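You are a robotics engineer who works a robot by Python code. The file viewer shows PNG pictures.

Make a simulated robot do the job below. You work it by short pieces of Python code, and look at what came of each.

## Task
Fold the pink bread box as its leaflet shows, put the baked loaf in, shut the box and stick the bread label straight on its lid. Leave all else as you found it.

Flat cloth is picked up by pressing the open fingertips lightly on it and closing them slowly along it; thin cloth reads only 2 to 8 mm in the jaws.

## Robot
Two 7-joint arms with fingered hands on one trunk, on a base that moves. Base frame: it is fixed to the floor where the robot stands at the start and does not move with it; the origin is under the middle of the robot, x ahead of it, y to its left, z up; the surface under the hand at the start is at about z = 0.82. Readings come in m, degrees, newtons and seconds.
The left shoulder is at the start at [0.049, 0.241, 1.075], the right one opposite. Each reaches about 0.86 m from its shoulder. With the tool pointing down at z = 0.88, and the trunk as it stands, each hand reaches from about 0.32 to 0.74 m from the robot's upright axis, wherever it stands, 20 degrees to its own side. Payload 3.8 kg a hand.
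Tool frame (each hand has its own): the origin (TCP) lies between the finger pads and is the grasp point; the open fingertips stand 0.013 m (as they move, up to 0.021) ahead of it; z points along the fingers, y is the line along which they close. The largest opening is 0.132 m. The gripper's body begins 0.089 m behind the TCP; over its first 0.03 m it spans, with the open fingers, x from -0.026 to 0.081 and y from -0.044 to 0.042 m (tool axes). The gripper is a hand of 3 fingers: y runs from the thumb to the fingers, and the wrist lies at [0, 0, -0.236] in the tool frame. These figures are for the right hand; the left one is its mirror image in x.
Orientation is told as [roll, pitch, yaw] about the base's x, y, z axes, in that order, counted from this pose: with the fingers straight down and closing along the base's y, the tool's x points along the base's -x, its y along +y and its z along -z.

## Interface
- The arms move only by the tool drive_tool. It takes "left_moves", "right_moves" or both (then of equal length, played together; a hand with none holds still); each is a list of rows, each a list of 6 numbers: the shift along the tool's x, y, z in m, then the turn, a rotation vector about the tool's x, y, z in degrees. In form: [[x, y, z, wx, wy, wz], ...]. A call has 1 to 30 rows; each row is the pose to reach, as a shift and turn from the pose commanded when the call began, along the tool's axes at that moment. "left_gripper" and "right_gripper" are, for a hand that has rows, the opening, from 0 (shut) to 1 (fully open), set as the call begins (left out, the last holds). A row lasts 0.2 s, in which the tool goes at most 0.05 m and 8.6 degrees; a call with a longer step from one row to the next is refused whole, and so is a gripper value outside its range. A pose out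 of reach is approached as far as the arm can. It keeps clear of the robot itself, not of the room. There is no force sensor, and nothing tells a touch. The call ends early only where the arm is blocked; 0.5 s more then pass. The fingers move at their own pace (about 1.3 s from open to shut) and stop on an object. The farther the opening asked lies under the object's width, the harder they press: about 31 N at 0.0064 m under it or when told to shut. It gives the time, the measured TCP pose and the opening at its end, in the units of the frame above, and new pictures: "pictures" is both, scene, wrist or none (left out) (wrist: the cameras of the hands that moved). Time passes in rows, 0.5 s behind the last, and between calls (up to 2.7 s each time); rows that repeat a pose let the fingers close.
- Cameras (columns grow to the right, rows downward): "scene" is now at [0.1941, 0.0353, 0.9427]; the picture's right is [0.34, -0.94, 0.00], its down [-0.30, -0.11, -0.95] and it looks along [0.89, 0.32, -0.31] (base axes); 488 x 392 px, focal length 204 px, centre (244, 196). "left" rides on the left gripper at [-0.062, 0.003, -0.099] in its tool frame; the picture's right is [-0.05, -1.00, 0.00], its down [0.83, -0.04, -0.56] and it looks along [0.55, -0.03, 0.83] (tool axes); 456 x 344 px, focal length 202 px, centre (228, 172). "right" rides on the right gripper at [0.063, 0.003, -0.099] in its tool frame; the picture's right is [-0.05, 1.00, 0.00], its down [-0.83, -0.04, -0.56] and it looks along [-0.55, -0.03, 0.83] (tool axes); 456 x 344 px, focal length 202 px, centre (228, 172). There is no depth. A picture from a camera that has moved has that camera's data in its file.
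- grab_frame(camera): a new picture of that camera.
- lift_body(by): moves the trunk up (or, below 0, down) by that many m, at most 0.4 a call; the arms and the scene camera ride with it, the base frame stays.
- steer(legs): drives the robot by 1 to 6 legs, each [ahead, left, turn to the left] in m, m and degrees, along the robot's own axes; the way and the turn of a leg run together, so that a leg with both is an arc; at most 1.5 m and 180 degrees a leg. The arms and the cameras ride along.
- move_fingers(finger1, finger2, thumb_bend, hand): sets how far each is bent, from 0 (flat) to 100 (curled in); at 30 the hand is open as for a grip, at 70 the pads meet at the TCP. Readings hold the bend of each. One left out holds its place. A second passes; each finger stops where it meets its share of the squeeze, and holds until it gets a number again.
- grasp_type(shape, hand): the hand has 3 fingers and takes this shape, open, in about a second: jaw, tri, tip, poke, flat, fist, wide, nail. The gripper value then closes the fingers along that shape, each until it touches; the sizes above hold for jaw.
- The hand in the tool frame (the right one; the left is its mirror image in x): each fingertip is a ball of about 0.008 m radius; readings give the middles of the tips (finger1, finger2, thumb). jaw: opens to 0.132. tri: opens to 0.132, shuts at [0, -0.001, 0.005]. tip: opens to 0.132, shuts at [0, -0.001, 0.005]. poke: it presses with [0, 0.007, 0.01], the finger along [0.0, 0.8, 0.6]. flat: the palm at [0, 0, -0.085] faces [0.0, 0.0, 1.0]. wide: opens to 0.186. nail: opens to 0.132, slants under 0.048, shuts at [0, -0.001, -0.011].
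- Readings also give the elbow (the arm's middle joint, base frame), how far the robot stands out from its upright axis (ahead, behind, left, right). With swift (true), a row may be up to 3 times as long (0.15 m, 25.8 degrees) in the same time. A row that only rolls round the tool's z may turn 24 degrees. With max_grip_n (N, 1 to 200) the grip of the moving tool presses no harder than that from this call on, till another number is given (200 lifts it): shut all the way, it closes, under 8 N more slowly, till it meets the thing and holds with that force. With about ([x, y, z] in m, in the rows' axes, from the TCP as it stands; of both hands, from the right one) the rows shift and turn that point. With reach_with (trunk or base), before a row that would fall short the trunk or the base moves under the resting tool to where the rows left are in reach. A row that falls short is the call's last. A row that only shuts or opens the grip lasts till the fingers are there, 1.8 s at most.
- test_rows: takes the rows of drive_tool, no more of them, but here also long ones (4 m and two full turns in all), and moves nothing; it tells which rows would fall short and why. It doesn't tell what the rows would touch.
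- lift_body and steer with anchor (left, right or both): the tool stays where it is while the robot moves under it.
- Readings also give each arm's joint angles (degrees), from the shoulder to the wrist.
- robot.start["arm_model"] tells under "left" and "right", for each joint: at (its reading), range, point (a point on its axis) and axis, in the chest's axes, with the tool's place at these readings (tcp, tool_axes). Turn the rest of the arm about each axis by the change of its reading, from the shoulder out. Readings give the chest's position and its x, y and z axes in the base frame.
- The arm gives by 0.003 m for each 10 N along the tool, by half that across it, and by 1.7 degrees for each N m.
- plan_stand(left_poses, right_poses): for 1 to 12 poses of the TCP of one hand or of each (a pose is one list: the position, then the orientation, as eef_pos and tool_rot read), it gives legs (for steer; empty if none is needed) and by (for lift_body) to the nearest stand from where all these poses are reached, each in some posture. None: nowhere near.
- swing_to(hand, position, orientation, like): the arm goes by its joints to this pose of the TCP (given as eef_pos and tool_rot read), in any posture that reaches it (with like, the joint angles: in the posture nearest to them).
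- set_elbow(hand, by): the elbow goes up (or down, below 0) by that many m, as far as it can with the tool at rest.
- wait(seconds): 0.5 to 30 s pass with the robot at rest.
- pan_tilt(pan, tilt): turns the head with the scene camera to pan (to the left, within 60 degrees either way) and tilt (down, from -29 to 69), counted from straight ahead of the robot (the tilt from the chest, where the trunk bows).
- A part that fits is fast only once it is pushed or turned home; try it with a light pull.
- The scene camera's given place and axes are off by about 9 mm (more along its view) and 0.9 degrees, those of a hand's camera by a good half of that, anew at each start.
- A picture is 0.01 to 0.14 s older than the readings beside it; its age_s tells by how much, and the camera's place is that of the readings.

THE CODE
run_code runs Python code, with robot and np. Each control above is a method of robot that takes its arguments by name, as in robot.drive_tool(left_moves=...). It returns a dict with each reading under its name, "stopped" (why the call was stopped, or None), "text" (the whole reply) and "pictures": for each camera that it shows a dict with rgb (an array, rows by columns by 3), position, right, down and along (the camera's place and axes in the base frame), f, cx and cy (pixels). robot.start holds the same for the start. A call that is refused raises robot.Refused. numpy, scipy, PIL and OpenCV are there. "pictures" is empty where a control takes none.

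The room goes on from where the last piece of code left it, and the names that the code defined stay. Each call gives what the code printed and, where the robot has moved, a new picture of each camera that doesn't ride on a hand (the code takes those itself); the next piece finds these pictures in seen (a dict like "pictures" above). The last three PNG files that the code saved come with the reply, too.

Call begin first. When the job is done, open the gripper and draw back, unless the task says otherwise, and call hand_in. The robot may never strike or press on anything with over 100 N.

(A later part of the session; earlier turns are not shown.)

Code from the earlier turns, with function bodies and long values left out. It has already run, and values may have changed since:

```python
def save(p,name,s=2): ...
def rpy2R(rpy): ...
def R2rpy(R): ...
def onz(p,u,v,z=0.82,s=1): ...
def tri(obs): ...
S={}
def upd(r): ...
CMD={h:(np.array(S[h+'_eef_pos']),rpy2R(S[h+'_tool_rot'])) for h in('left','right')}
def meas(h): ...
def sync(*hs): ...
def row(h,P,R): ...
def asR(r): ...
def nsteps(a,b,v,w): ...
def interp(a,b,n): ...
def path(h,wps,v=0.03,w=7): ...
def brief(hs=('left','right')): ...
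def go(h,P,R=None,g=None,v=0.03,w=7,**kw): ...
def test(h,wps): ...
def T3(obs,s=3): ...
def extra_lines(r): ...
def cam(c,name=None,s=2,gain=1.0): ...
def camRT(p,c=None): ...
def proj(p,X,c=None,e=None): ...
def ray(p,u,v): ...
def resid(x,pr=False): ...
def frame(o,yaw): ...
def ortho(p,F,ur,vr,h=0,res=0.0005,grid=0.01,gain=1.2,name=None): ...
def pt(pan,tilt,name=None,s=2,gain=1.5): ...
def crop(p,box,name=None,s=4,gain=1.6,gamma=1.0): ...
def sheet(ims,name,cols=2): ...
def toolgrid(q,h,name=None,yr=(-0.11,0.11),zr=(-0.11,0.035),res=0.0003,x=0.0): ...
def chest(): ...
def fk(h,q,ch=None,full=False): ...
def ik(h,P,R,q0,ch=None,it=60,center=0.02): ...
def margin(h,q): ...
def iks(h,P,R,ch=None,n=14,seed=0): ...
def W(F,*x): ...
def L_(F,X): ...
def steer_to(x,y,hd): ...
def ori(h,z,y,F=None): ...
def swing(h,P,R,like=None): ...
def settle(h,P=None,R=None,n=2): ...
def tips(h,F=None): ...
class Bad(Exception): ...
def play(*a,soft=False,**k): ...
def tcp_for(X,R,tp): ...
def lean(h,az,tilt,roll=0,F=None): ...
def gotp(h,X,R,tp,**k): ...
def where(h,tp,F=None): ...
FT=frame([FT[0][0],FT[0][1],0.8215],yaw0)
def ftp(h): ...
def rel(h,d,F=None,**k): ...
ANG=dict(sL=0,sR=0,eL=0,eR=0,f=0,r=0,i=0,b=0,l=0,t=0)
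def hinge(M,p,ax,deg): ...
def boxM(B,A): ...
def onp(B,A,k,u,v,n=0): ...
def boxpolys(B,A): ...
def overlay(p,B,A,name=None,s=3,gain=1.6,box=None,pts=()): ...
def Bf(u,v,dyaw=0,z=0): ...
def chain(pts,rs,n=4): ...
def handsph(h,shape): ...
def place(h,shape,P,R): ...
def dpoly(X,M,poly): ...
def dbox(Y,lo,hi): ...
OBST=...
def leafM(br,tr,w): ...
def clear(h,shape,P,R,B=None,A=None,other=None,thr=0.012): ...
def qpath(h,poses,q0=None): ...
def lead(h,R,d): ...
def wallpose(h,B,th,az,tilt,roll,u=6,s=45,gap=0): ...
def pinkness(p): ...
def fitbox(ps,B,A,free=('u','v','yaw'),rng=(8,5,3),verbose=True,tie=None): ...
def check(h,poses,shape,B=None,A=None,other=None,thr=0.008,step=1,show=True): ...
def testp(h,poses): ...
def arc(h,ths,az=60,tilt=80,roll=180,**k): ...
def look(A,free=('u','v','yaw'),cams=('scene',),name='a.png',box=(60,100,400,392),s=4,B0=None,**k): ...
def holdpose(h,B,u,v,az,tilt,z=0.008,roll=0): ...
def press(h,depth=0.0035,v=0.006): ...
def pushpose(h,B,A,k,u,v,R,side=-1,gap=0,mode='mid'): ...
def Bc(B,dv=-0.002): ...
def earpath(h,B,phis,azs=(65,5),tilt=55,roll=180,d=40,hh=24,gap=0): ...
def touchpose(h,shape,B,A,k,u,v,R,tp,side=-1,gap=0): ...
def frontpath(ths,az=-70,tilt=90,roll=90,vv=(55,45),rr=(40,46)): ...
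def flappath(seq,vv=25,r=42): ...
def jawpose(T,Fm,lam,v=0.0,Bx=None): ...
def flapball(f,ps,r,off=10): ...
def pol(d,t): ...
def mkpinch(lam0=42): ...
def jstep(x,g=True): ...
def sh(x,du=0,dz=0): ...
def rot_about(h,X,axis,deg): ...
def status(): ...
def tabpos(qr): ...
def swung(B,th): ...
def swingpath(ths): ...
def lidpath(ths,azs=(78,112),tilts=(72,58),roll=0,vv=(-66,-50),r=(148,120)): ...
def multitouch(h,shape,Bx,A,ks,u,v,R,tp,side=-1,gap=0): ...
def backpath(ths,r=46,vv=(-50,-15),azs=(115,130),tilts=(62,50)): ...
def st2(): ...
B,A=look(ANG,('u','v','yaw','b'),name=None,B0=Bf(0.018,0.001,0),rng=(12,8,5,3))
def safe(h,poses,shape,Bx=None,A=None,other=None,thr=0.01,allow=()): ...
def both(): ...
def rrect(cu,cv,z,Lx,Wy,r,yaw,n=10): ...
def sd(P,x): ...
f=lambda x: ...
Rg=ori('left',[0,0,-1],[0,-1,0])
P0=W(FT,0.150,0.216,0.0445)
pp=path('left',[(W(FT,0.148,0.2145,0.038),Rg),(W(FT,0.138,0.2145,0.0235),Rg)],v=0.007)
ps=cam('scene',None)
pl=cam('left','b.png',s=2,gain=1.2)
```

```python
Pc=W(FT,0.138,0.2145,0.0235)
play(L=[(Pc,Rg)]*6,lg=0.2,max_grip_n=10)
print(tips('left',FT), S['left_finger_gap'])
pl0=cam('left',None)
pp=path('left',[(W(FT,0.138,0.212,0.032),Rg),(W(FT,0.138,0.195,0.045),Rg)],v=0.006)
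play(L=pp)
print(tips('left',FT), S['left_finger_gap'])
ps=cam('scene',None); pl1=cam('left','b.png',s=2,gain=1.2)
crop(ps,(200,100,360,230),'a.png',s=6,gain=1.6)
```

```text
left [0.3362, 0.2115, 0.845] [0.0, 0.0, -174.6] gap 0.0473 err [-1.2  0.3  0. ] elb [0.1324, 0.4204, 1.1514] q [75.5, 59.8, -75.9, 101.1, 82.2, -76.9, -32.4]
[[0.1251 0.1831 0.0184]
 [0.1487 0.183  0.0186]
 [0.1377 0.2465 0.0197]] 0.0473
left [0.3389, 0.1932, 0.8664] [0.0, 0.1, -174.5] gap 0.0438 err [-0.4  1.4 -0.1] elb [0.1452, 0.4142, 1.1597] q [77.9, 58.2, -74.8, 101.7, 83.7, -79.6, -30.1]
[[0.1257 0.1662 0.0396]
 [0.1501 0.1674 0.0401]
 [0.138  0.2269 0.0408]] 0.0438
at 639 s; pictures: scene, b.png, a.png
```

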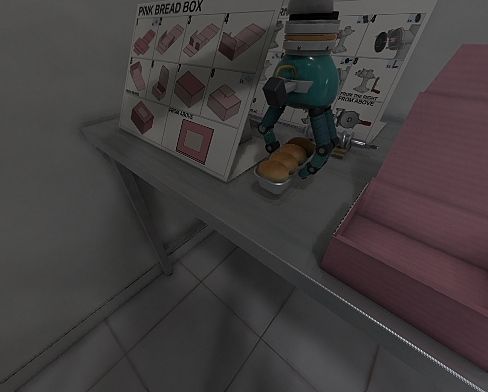

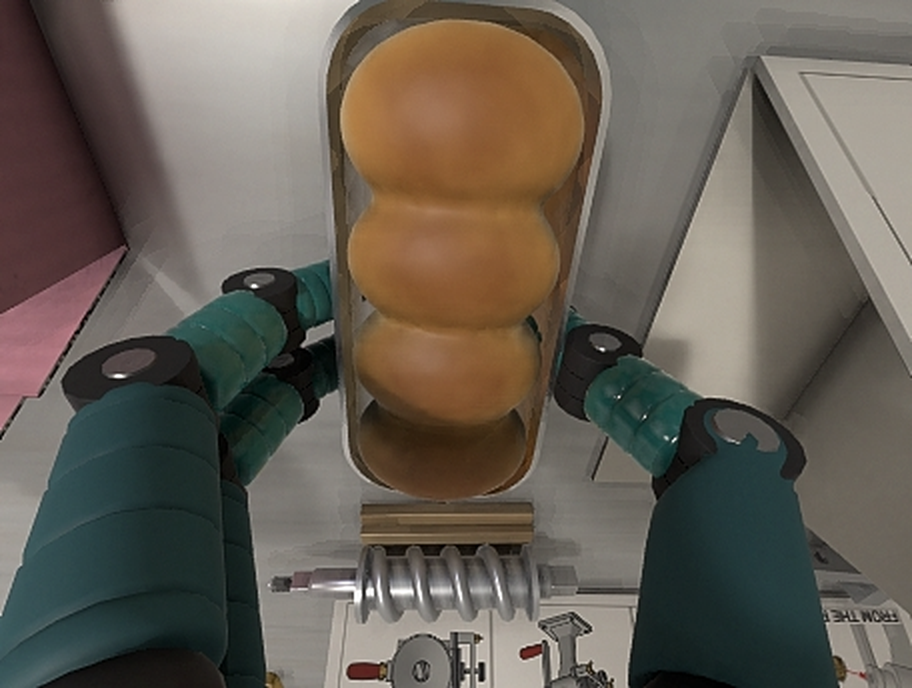

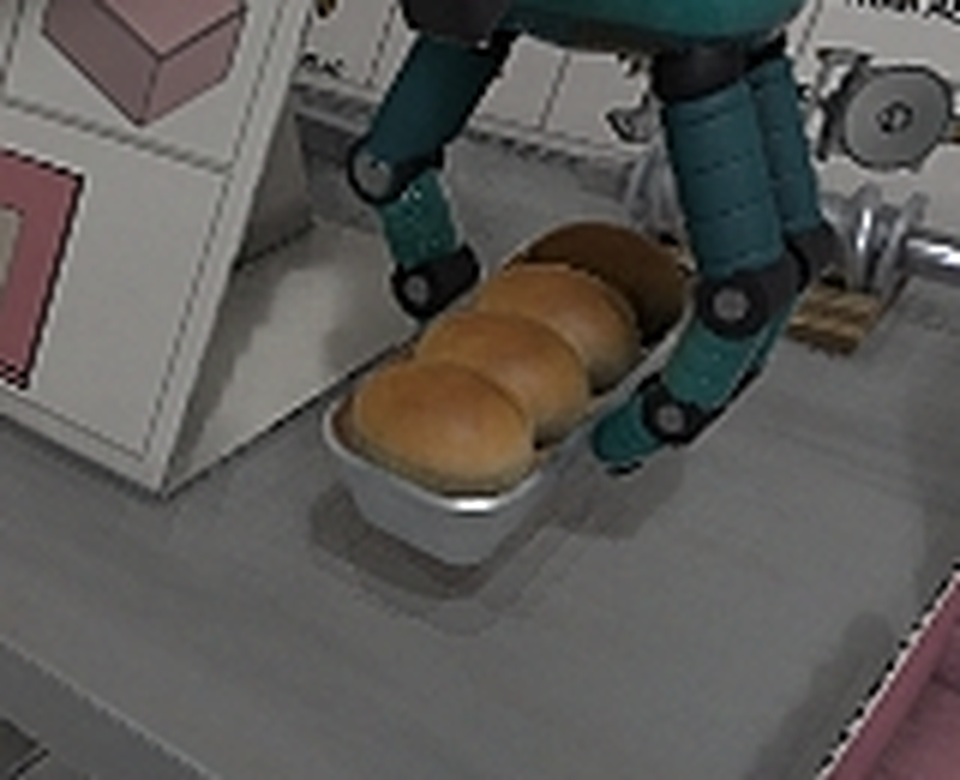

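```python
Pt=W(FT,0.14,0.175,0.105)
def Rp(a):
    t=np.radians(a); return ori('left',[np.sin(t),0,-np.cos(t)],[0,-1,0])
pp=path('left',[(W(FT,0.138,0.18,0.07),Rg),(Pt,Rg)],v=0.012)
OB0=dict(OBST) if isinstance(OBST,dict) else list(OBST)
print(type(OBST), OBST.keys() if isinstance(OBST,dict) else len(OBST))
pt2=[(Pt,Rp(a)) for a in np.arange(5,56,5)]
check('left',pp+pt2,0.36,B,ANG,thr=0.02)
print(testp('left',pp+pt2))
```

```text
<class 'dict'> dict_keys(['table', 'loaf', 'auger', 'disc', 'nut', 'block'])
   0 ['loaf/thtip 11']
   1 ['loaf/thtip 20']
left n 17 ik err 0.0000 ang 0.0 margin 5 end q [ 63.  62. -76. 139.  10. -87.   6.]
every row is in reach
at 639 s; pictures: scene
```

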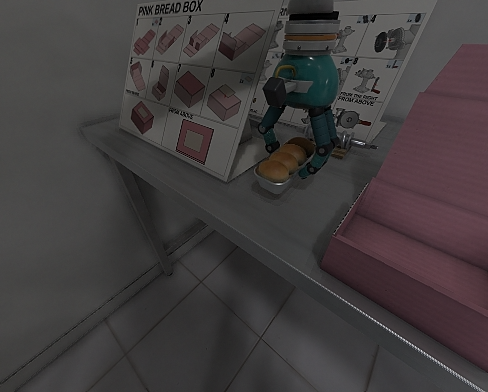

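```python
Pt=W(FT,0.165,0.175,0.105)
pp=path('left',[(W(FT,0.14,0.18,0.07),Rg),(Pt,Rg)],v=0.012)
play(L=pp)
pA=cam('left',None)
play(L=[(Pt,Rp(a)) for a in np.arange(5,31,5)])
pB=cam('left',None); print(S['left_finger_gap'])
play(L=[(Pt,Rp(a)) for a in np.arange(35,56,4)])
pC=cam('left',None); print(S['left_finger_gap'])
ps=cam('scene','a.png',s=2,gain=1.5)
ims=[crop(p,(140,0,330,260),None,s=3,gain=1.2) for p in (pA,pB,pC)]
sheet(ims,'b.png',cols=3)
```

```text
left [0.3666, 0.1748, 0.9245] [0.0, 0.0, -174.6] gap 0.0437 err [-1.5  0.3 -2. ] elb [0.164, 0.3937, 1.1862] q [84.6, 55.7, -72.7, 96.6, 89.2, -85.2, -31.7]
left [0.3669, 0.1756, 0.9259] [0.1, 30.2, -174.7] gap 0.0437 err [-1.2  1.1 -0.6] elb [0.128, 0.436, 1.1803] q [79.5, 64.2, -75.7, 123.8, 53.0, -75.2, -6.8]
0.0437
left [0.3664, 0.1759, 0.9261] [0.6, 55.2, -174.0] gap 0.0437 err [-1.7  1.4 -0.4] elb [0.113, 0.4394, 1.1364] q [69.4, 62.8, -81.7, 134.4, 11.3, -81.8, 9.7]
0.0437
at 644 s; pictures: scene, a.png, b.png
```

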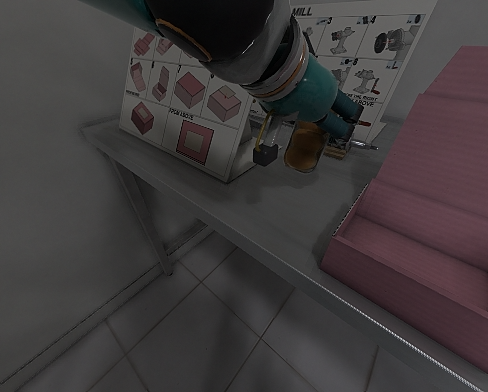

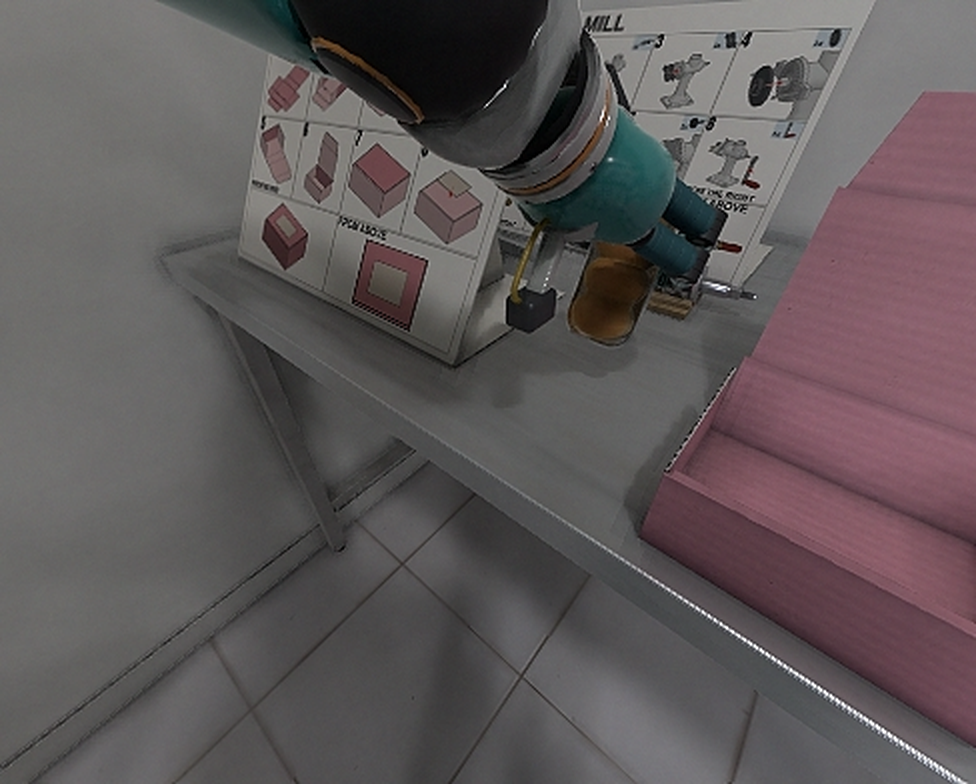

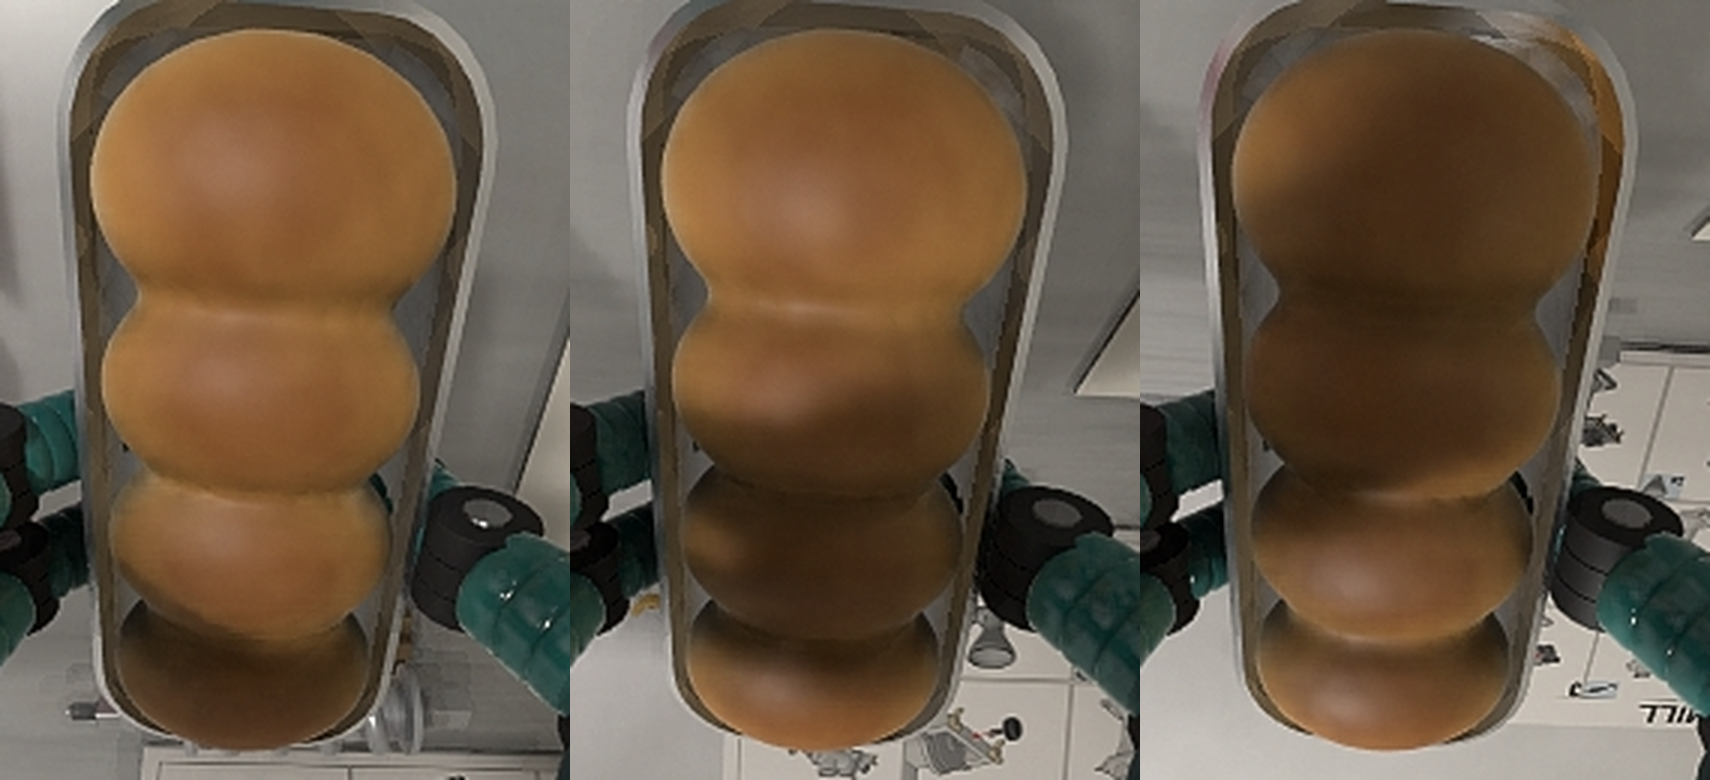

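```python
OBST_loaf=OBST.pop('loaf')
from scipy.spatial.transform import Rotation as Rot
def rz(a): return Rot.from_euler('z',a,degrees=True).as_matrix()
R55=Rp(55)
for sg in (1,-1):
    poses=[(Pt+np.array([0,0,0.0]),R55@rz(sg*a)) for a in np.arange(10,91,10)]
    print(sg,(FT[1].T@poses[-1][1]).round(2))
    check('left',poses,0.34,B,ANG,thr=0.025)
    print(testp('left',poses))
for yd in ([-1,0,0],[1,0,0]):
    R=ori('left',[0,0,-1],yd,B)
    for u in (0.056,0.06,0.064,0.068,0.072):
        print(yd,u,[clear('left',g,W(B,u,0,0.025),R,B,ANG,thr=0.02) for g in (0.34,0.48)])
    print(iks('left',W(B,0.065,0,0.025),R)[:3])
```

```text
1 [[ 0.   -0.57  0.82]
 [-1.   -0.   -0.  ]
 [ 0.   -0.82 -0.57]]
left n 9 ik err 0.0000 ang 0.0 margin 10 end q [ 67.  62. -79. 134.  12. -82. -83.]
every row is in reach
-1 [[ 0.    0.57  0.82]
 [ 1.   -0.   -0.  ]
 [ 0.    0.82 -0.57]]
left n 9 ik err 0.0001 ang 0.0 margin 10 end q [ 43.  53. -50. 133.   8. -86.  74.]
every row is in reach
[-1, 0, 0] 0.056 [['table/f1tip 14', 'floor/f1tip 12', 'eL/f1m 6', 'eR/f2m 6', 'f/f1m 3', 'r/f1m -3', 'i/f1m -4'], ['table/f1tip 14', 'floor/f1tip 12', 'eL/f1m 2', 'eR/f2m 2', 'f/f1m -1', 'r/f1m -7', 'i/f2m -8', 'b/thtip 16', 'l/thm 20']]
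[-1, 0, 0] 0.06 [['table/f1tip 14', 'floor/f1tip 12', 'eL/f1m 9', 'eR/f2m 9', 'f/f1p 7', 'r/f2p 1', 'i/f2m -0', 'b/thp 19', 'l/thp 19'], ['table/f1tip 14', 'floor/f1tip 12', 'eL/f1m 5', 'eR/f2m 5', 'f/f1m 2', 'r/f1m -3', 'i/f1m -4', 'b/thtip 12', 'l/thm 16']]
[-1, 0, 0] 0.064 [['table/f1tip 14', 'floor/f1tip 12', 'eL/f1m 13', 'eR/f2m 13', 'f/f1p 10', 'r/f1p 5', 'i/f1m 4', 'b/thp 16', 'l/thp 15'], ['table/f1tip 14', 'floor/f1tip 12', 'eL/f1m 8', 'eR/f2m 8', 'f/f1m 6', 'r/f1m 1', 'i/f1m -0', 'b/thtip 8', 'l/thm 12']]
[-1, 0, 0] 0.068 [['table/f1tip 14', 'floor/f1tip 12', 'eL/f1m 16', 'eR/f2m 16', 'f/f2p 14', 'r/f1p 8', 'i/f1p 8', 'b/thm 12', 'l/thp 11'], ['table/f1tip 14', 'floor/f1tip 12', 'eL/f1m 12', 'eR/f2m 12', 'f/f1m 10', 'r/f1m 5', 'i/f1m 3', 'b/thtip 5', 'l/thm 9']]
[-1, 0, 0] 0.072 [['table/f1tip 14', 'floor/f1tip 12', 'f/f1p 18', 'r/f1p 12', 'i/f2p 11', 'b/thm 9', 'l/thp 8'], ['table/f1tip 14', 'floor/f1tip 12', 'eL/f1m 15', 'eR/f2m 15', 'f/f1m 14', 'r/f1m 9', 'i/f1m 7', 'b/thtip 1', 'l/thm 5']]
[(array([ 105.0667,   29.4317, -105.2193,   96.6227,  -83.0374,   58.7065,   83.8544]), np.float64(41.78074288769224), array([0.2284, 0.2382, 1.2344])), (array([ 92.0512,  31.1464, -89.0444,  96.764 ,  85.557 , -73.2417, -95.7783]), np.float64(41.75831561591721), array([0.2246, 0.2665, 1.1709]))]
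[1, 0, 0] 0.056 [['table/f1tip 14', 'floor/f1tip 12', 'eL/thm 16', 'eR/thm 16', 'f/thm 2', 'r/thm -3', 'i/thm -4', 'b/f1m 19'], ['table/f1tip 14', 'floor/f1tip 12', 'eL/thm 14', 'eR/thm 14', 'f/thm -1', 'r/thm -6', 'i/thm -7', 'b/f1m 13', 'l/f1m 20']]
[1, 0, 0] 0.06 [['table/f1tip 14', 'floor/f1tip 12', 'eL/thm 19', 'eR/thm 19', 'f/thp 6', 'r/thm 1', 'i/thm -1', 'b/f1m 16', 'l/f1m 20'], ['table/f1tip 14', 'floor/f1tip 12', 'eL/thm 16', 'eR/thm 16', 'f/thm 3', 'r/thm -3', 'i/thm -3', 'b/f1m 9', 'l/f1m 16']]
[1, 0, 0] 0.064 [['table/f1tip 14', 'floor/f1tip 12', 'f/thp 9', 'r/thp 3', 'i/thm 3', 'b/f1m 12', 'l/f1m 16'], ['table/f1tip 14', 'floor/f1tip 12', 'eL/thm 18', 'eR/thm 18', 'f/thm 6', 'r/thm 1', 'i/thm -0', 'b/f1m 6', 'l/f1m 12']]
[1, 0, 0] 0.068 [['table/f1tip 14', 'floor/f1tip 12', 'f/thp 12', 'r/thp 7', 'i/thp 6', 'b/f1m 8', 'l/f2m 12'], ['table/f1tip 14', 'floor/f1tip 12', 'f/thm 10', 'r/thm 4', 'i/thm 3', 'b/f1m 2', 'l/f1m 8']]
[1, 0, 0] 0.072 [['table/f1tip 14', 'floor/f1tip 12', 'f/thp 16', 'r/thp 10', 'i/thp 10', 'b/f2m 5', 'l/f1m 8'], ['table/f1tip 14', 'floor/f1tip 12', 'f/thm 14', 'r/thm 8', 'i/thm 7', 'b/f1m -2', 'l/f1m 4']]
[(array([ 91.8502,  31.1404, -88.7931,  96.7547, -94.6073,  73.4654, -95.8015]), np.float64(41.53459041298957), array([0.2245, 0.2668, 1.1698])), (array([ 88.2625,  30.9373, -84.3554,  96.7693,  82.4563, -77.407 ,  83.7719]), np.float64(37.59304626813288), array([0.2216, 0.2712, 1.1515]))]
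at 644 s; pictures: scene
```

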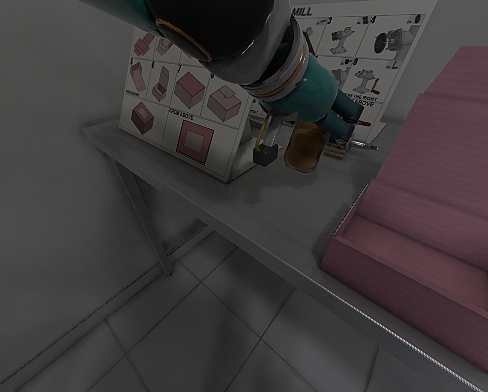

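```python
poses=[(Pt,R55@rz(a)) for a in np.arange(7.5,91,7.5)]
play(L=poses)
robot.wait(1.0)
pD=cam('left',None); print(S['left_finger_gap'])
ps=cam('scene','a.png',s=2,gain=1.5)
ims=[crop(p,(140,0,330,260),None,s=3,gain=1.2) for p in (pA,pD)]
sheet(ims,'b.png',cols=2)
```

```text
left [0.3683, 0.176, 0.9255] [-55.0, 0.2, 95.3] gap 0.0432 err [ 0.2  1.5 -1. ] elb [0.1495, 0.4138, 1.2178] q [93.4, 61.4, -108.8, 134.2, 13.1, -77.4, -61.8]
Traceback (most recent call last):
  File "code95", line 3, in <module>
    robot.wait(1.0)
    ~~~~~~~~~~^^^^^
TypeError: Robot.__getattr__.<locals>.call() takes 0 positional arguments but 1 was given
at 647 s; pictures: scene
```

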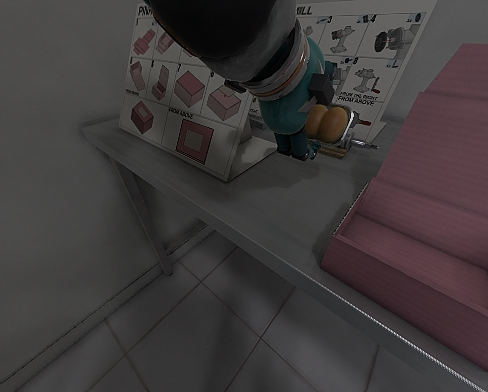

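```python
upd(robot.wait(seconds=1.0))
pD=cam('left',None); print(S['left_finger_gap'])
P,R=meas('left'); print((FT[1].T@R).round(2)); print(L_(FT,pD['position']))
ps=cam('scene','a.png',s=2,gain=1.5)
ims=[crop(p,(140,0,330,260),None,s=3,gain=1.2) for p in (pA,pD)]
sheet(ims,'b.png',cols=2)
```

```text
0.0432
[[-0.   -0.57  0.82]
 [-1.   -0.   -0.01]
 [ 0.01 -0.82 -0.57]]
[0.0837 0.2393 0.1594]
at 648 s; pictures: scene, a.png, b.png
```

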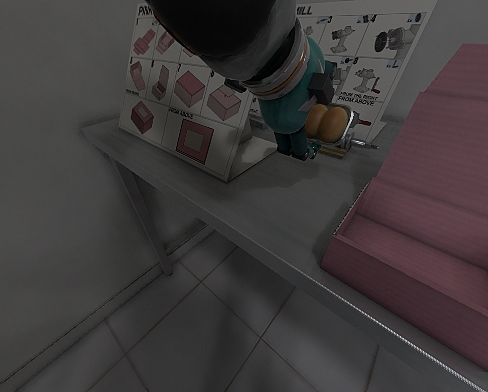

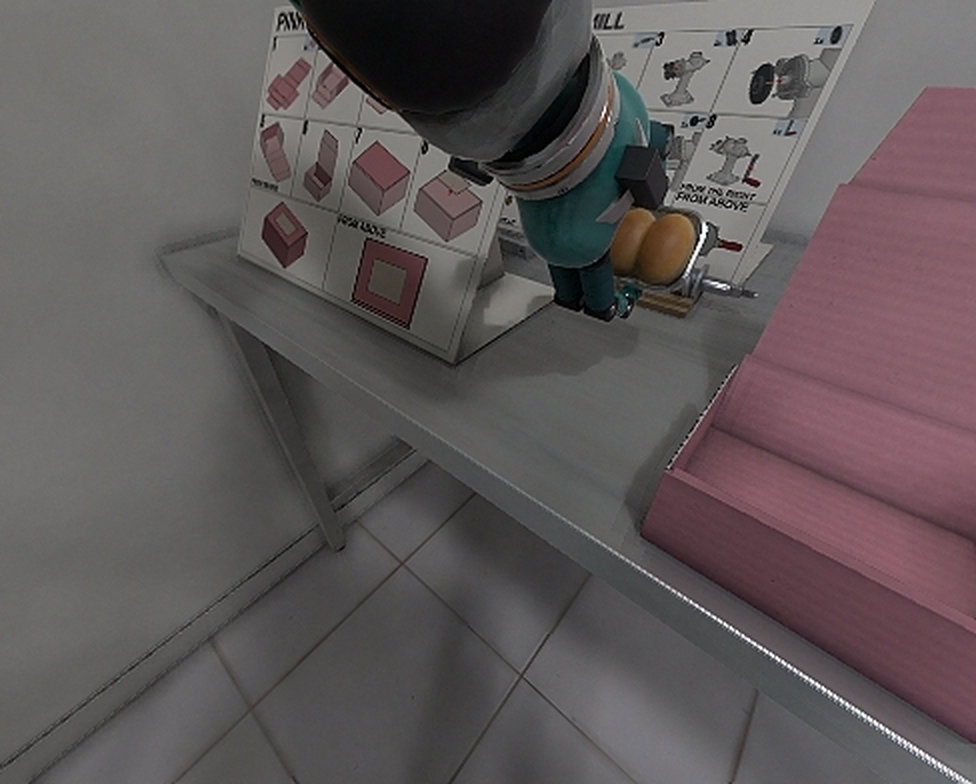

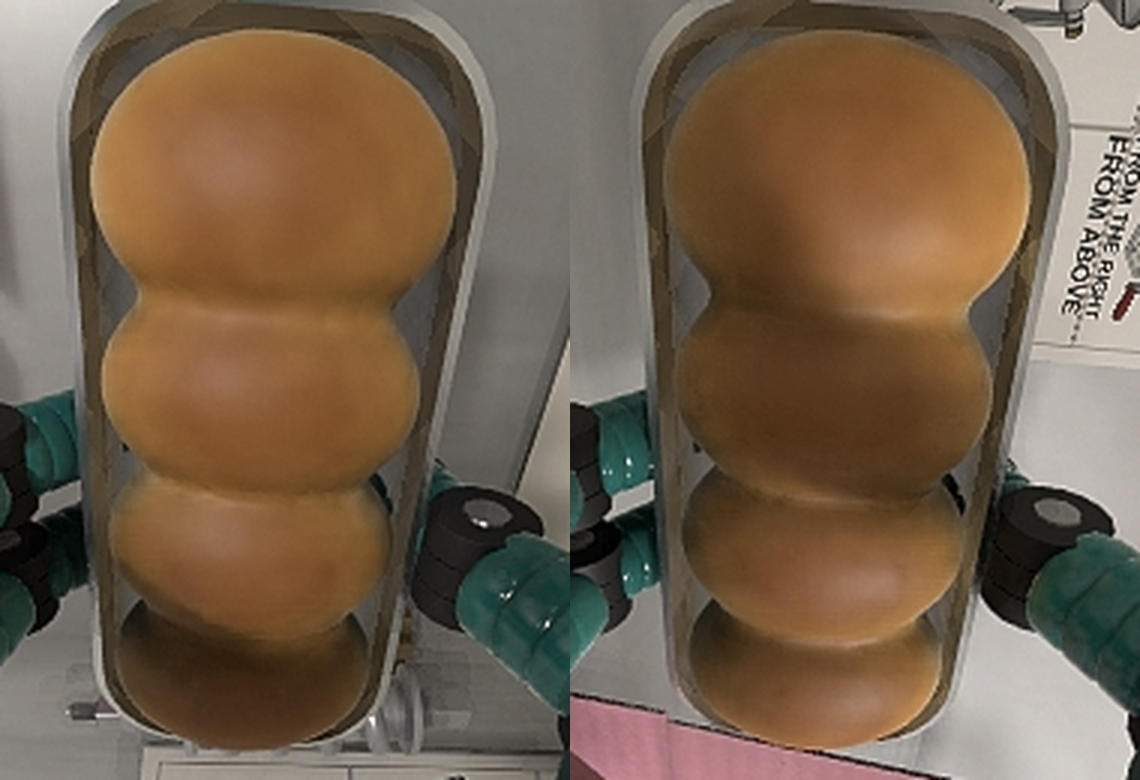

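```python
def Rq(a):
    t=np.radians(a); return ori('left',[np.sin(t),0,-np.cos(t)],[-np.cos(t),0,-np.sin(t)])
print(np.abs(Rq(55)-CMD['left'][1]).max())
p1=[(Pt+ (W(FT,0.10,0.16,0.115)-Pt)*(55-a)/55,Rq(a)) for a in np.arange(50,-1,-5)]
safe('left',p1,0.34,B,ANG,thr=0.012)
play(L=p1)
Rpl=ori('left',[0,0,-1],[-1,0,0],B)
p2=path('left',[(W(B,0.066,0.10,0.11),Rpl),(W(B,0.066,-0.0125,0.10),Rpl)],v=0.02)
safe('left',p2,0.34,B,ANG,thr=0.012)
play(L=p2); settle('left')
ps=pt(10,35,None)
pl=cam('left',None)
sheet([overlay(ps,B,ANG,None,s=2),overlay(pl,B,ANG,None,s=2)],'a.png',cols=2)
```

```text
2.220446049250313e-16
left [0.305, 0.1535, 0.9349] [0.1, 0.2, 95.6] gap 0.0431 err [ 0.1  0.2 -1.6] elb [0.1545, 0.3855, 1.2895] q [108.9, 60.4, -103.3, 112.1, 101.1, -65.4, -111.6]
left [0.3069, -0.0203, 0.9216] [-0.1, 0.4, 94.6] gap 0.0427 err [-1.  -0.3  0.1] elb [0.2219, 0.2434, 1.2734] q [111.0, 32.8, -98.9, 99.1, 102.8, -65.6, -96.9]
at 656 s; pictures: scene, a.png
```

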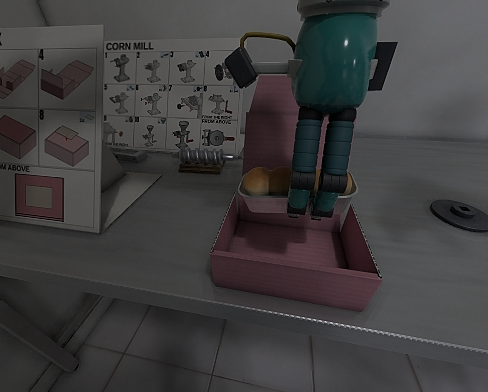

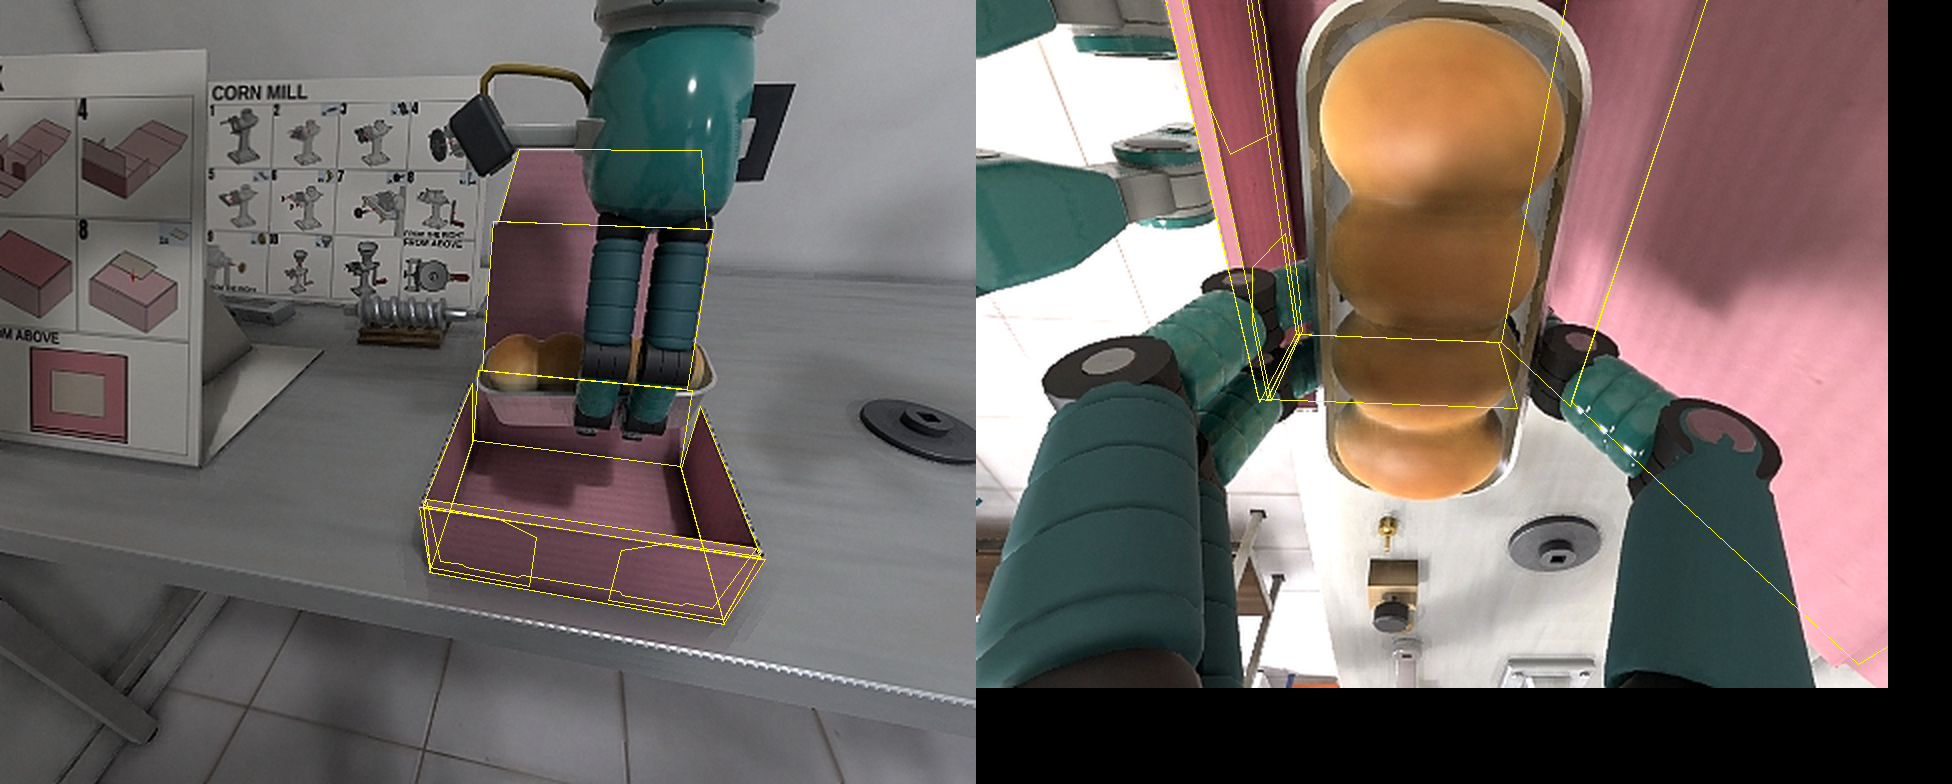

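```python
p3=path('left',[(W(B,0.068,-0.0125,0.085),Rpl),(W(B,0.0685,-0.0125,0.034),Rpl)],v=0.012)
check('left',p3,0.34,B,ANG,thr=0.009)
play(L=p3); settle('left')
print(tips('left',B))
ps=cam('scene',None); pl=cam('left',None)
sheet([overlay(ps,B,ANG,None,s=2),overlay(pl,B,ANG,None,s=2)],'a.png',cols=2)
```

```text
left n 7 ik err 0.0000 ang 0.0 margin 39 end q [ 93.  29. -88.  95.  87. -74. -96.]
left [0.3109, -0.0184, 0.8561] [-0.2, -0.2, 95.1] gap 0.0427 err [0.5 1.4 0.6] elb [0.2318, 0.2308, 1.2321] q [105.2, 28.4, -102.8, 94.9, 97.3, -61.5, -96.1]
[[ 0.0378  0.0003  0.0306]
 [ 0.0374 -0.0235  0.0308]
 [ 0.0973 -0.0116  0.0309]]
at 660 s; pictures: scene, a.png
```

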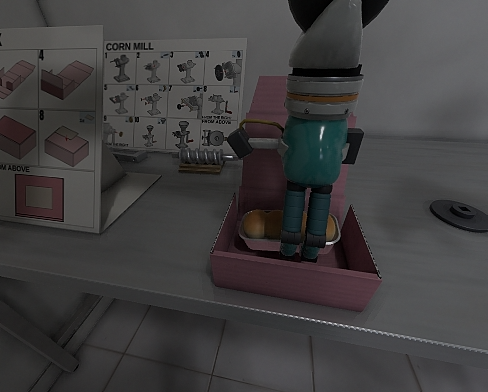

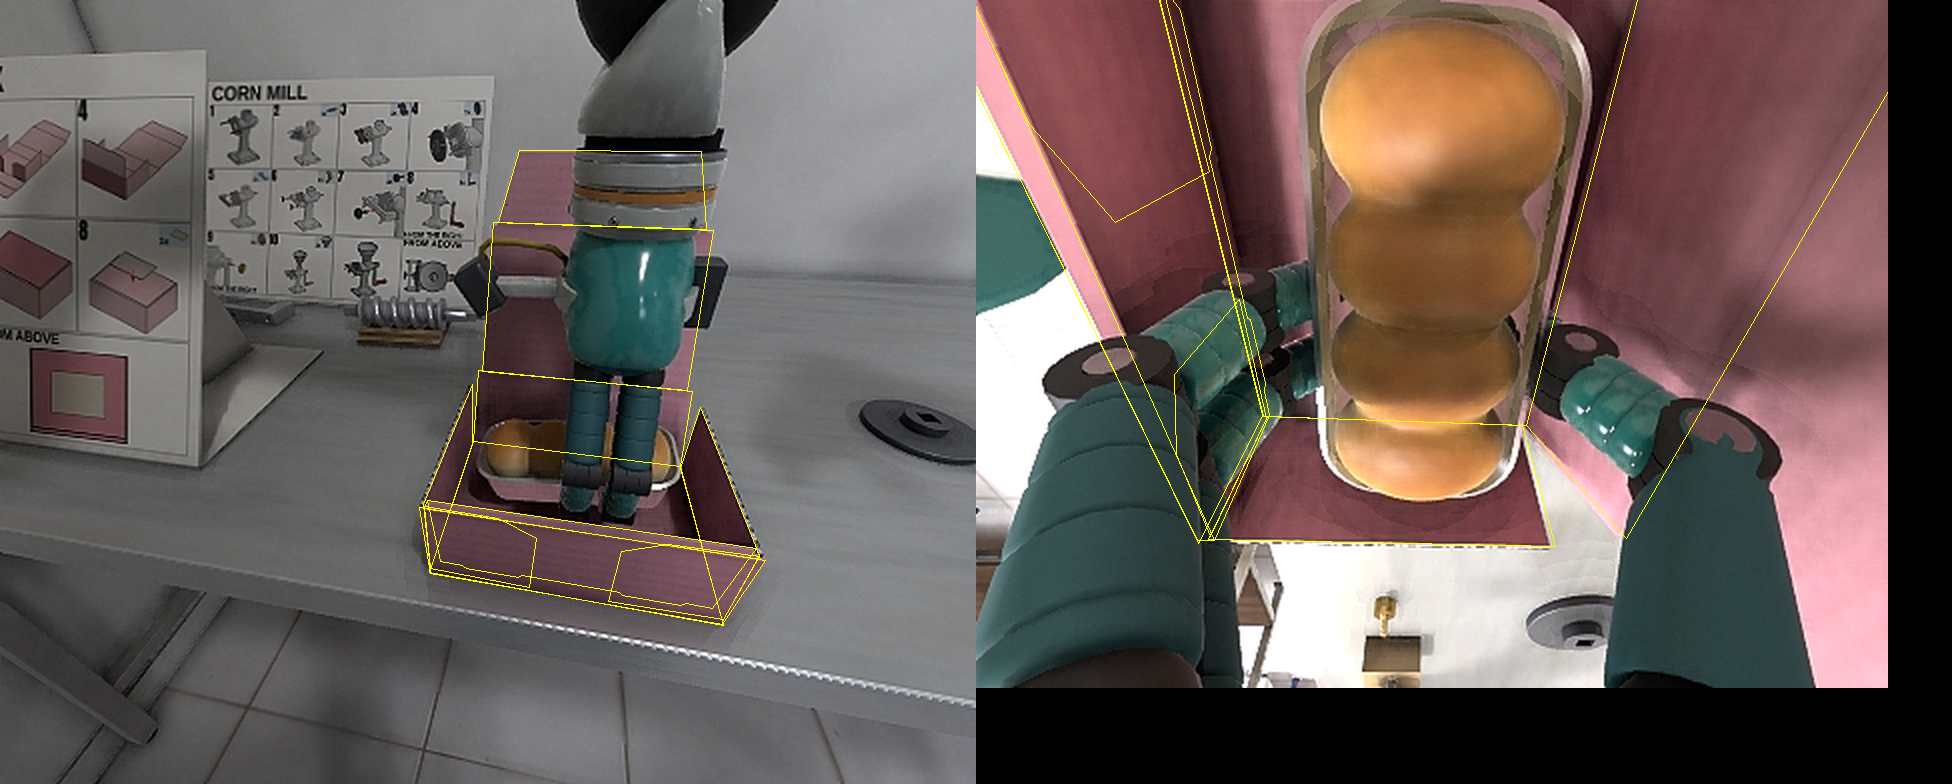

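```python
Pd=W(B,0.0685,-0.0125,0.0240)
go('left',Pd,Rpl,v=0.004); settle('left')
play(L=[(Pd,Rpl)]*4,lg=0.48)
print(tips('left',B))
pl=cam('left',None)
p4=path('left',[(W(B,0.0685,-0.0125,0.06),Rpl),(W(B,0.066,-0.0125,0.10),Rpl)],v=0.01)
play(L=p4)
ps=cam('scene',None); pl2=cam('left',None)
sheet([overlay(pl,B,ANG,None,s=2),overlay(pl2,B,ANG,None,s=2),overlay(ps,B,ANG,None,s=2)],'a.png',cols=2)
```

```text
left [0.3074, -0.0202, 0.8478] [0.2, 0.3, 94.6] gap 0.0427 err [-3.  -0.4  2.3] elb [0.2319, 0.2322, 1.2249] q [104.0, 28.3, -102.8, 94.9, 96.6, -60.7, -96.4]
left [0.3111, -0.0195, 0.8461] [-0.2, 0.2, 95.1] gap 0.0637 err [0.7 0.3 0.6] elb [0.2321, 0.2298, 1.2271] q [103.9, 27.8, -103.0, 94.4, 95.9, -60.5, -95.7]
[[ 0.03   -0.      0.0191]
 [ 0.0291 -0.0247  0.0193]
 [ 0.1094 -0.0119  0.0203]]
left [0.3112, -0.0209, 0.9201] [0.0, 0.3, 95.1] gap 0.0637 err [ 3.3 -0.9 -1.4] elb [0.2254, 0.2422, 1.2713] q [110.4, 31.9, -98.8, 97.3, 103.2, -65.8, -97.6]
at 667 s; pictures: scene, a.png
```

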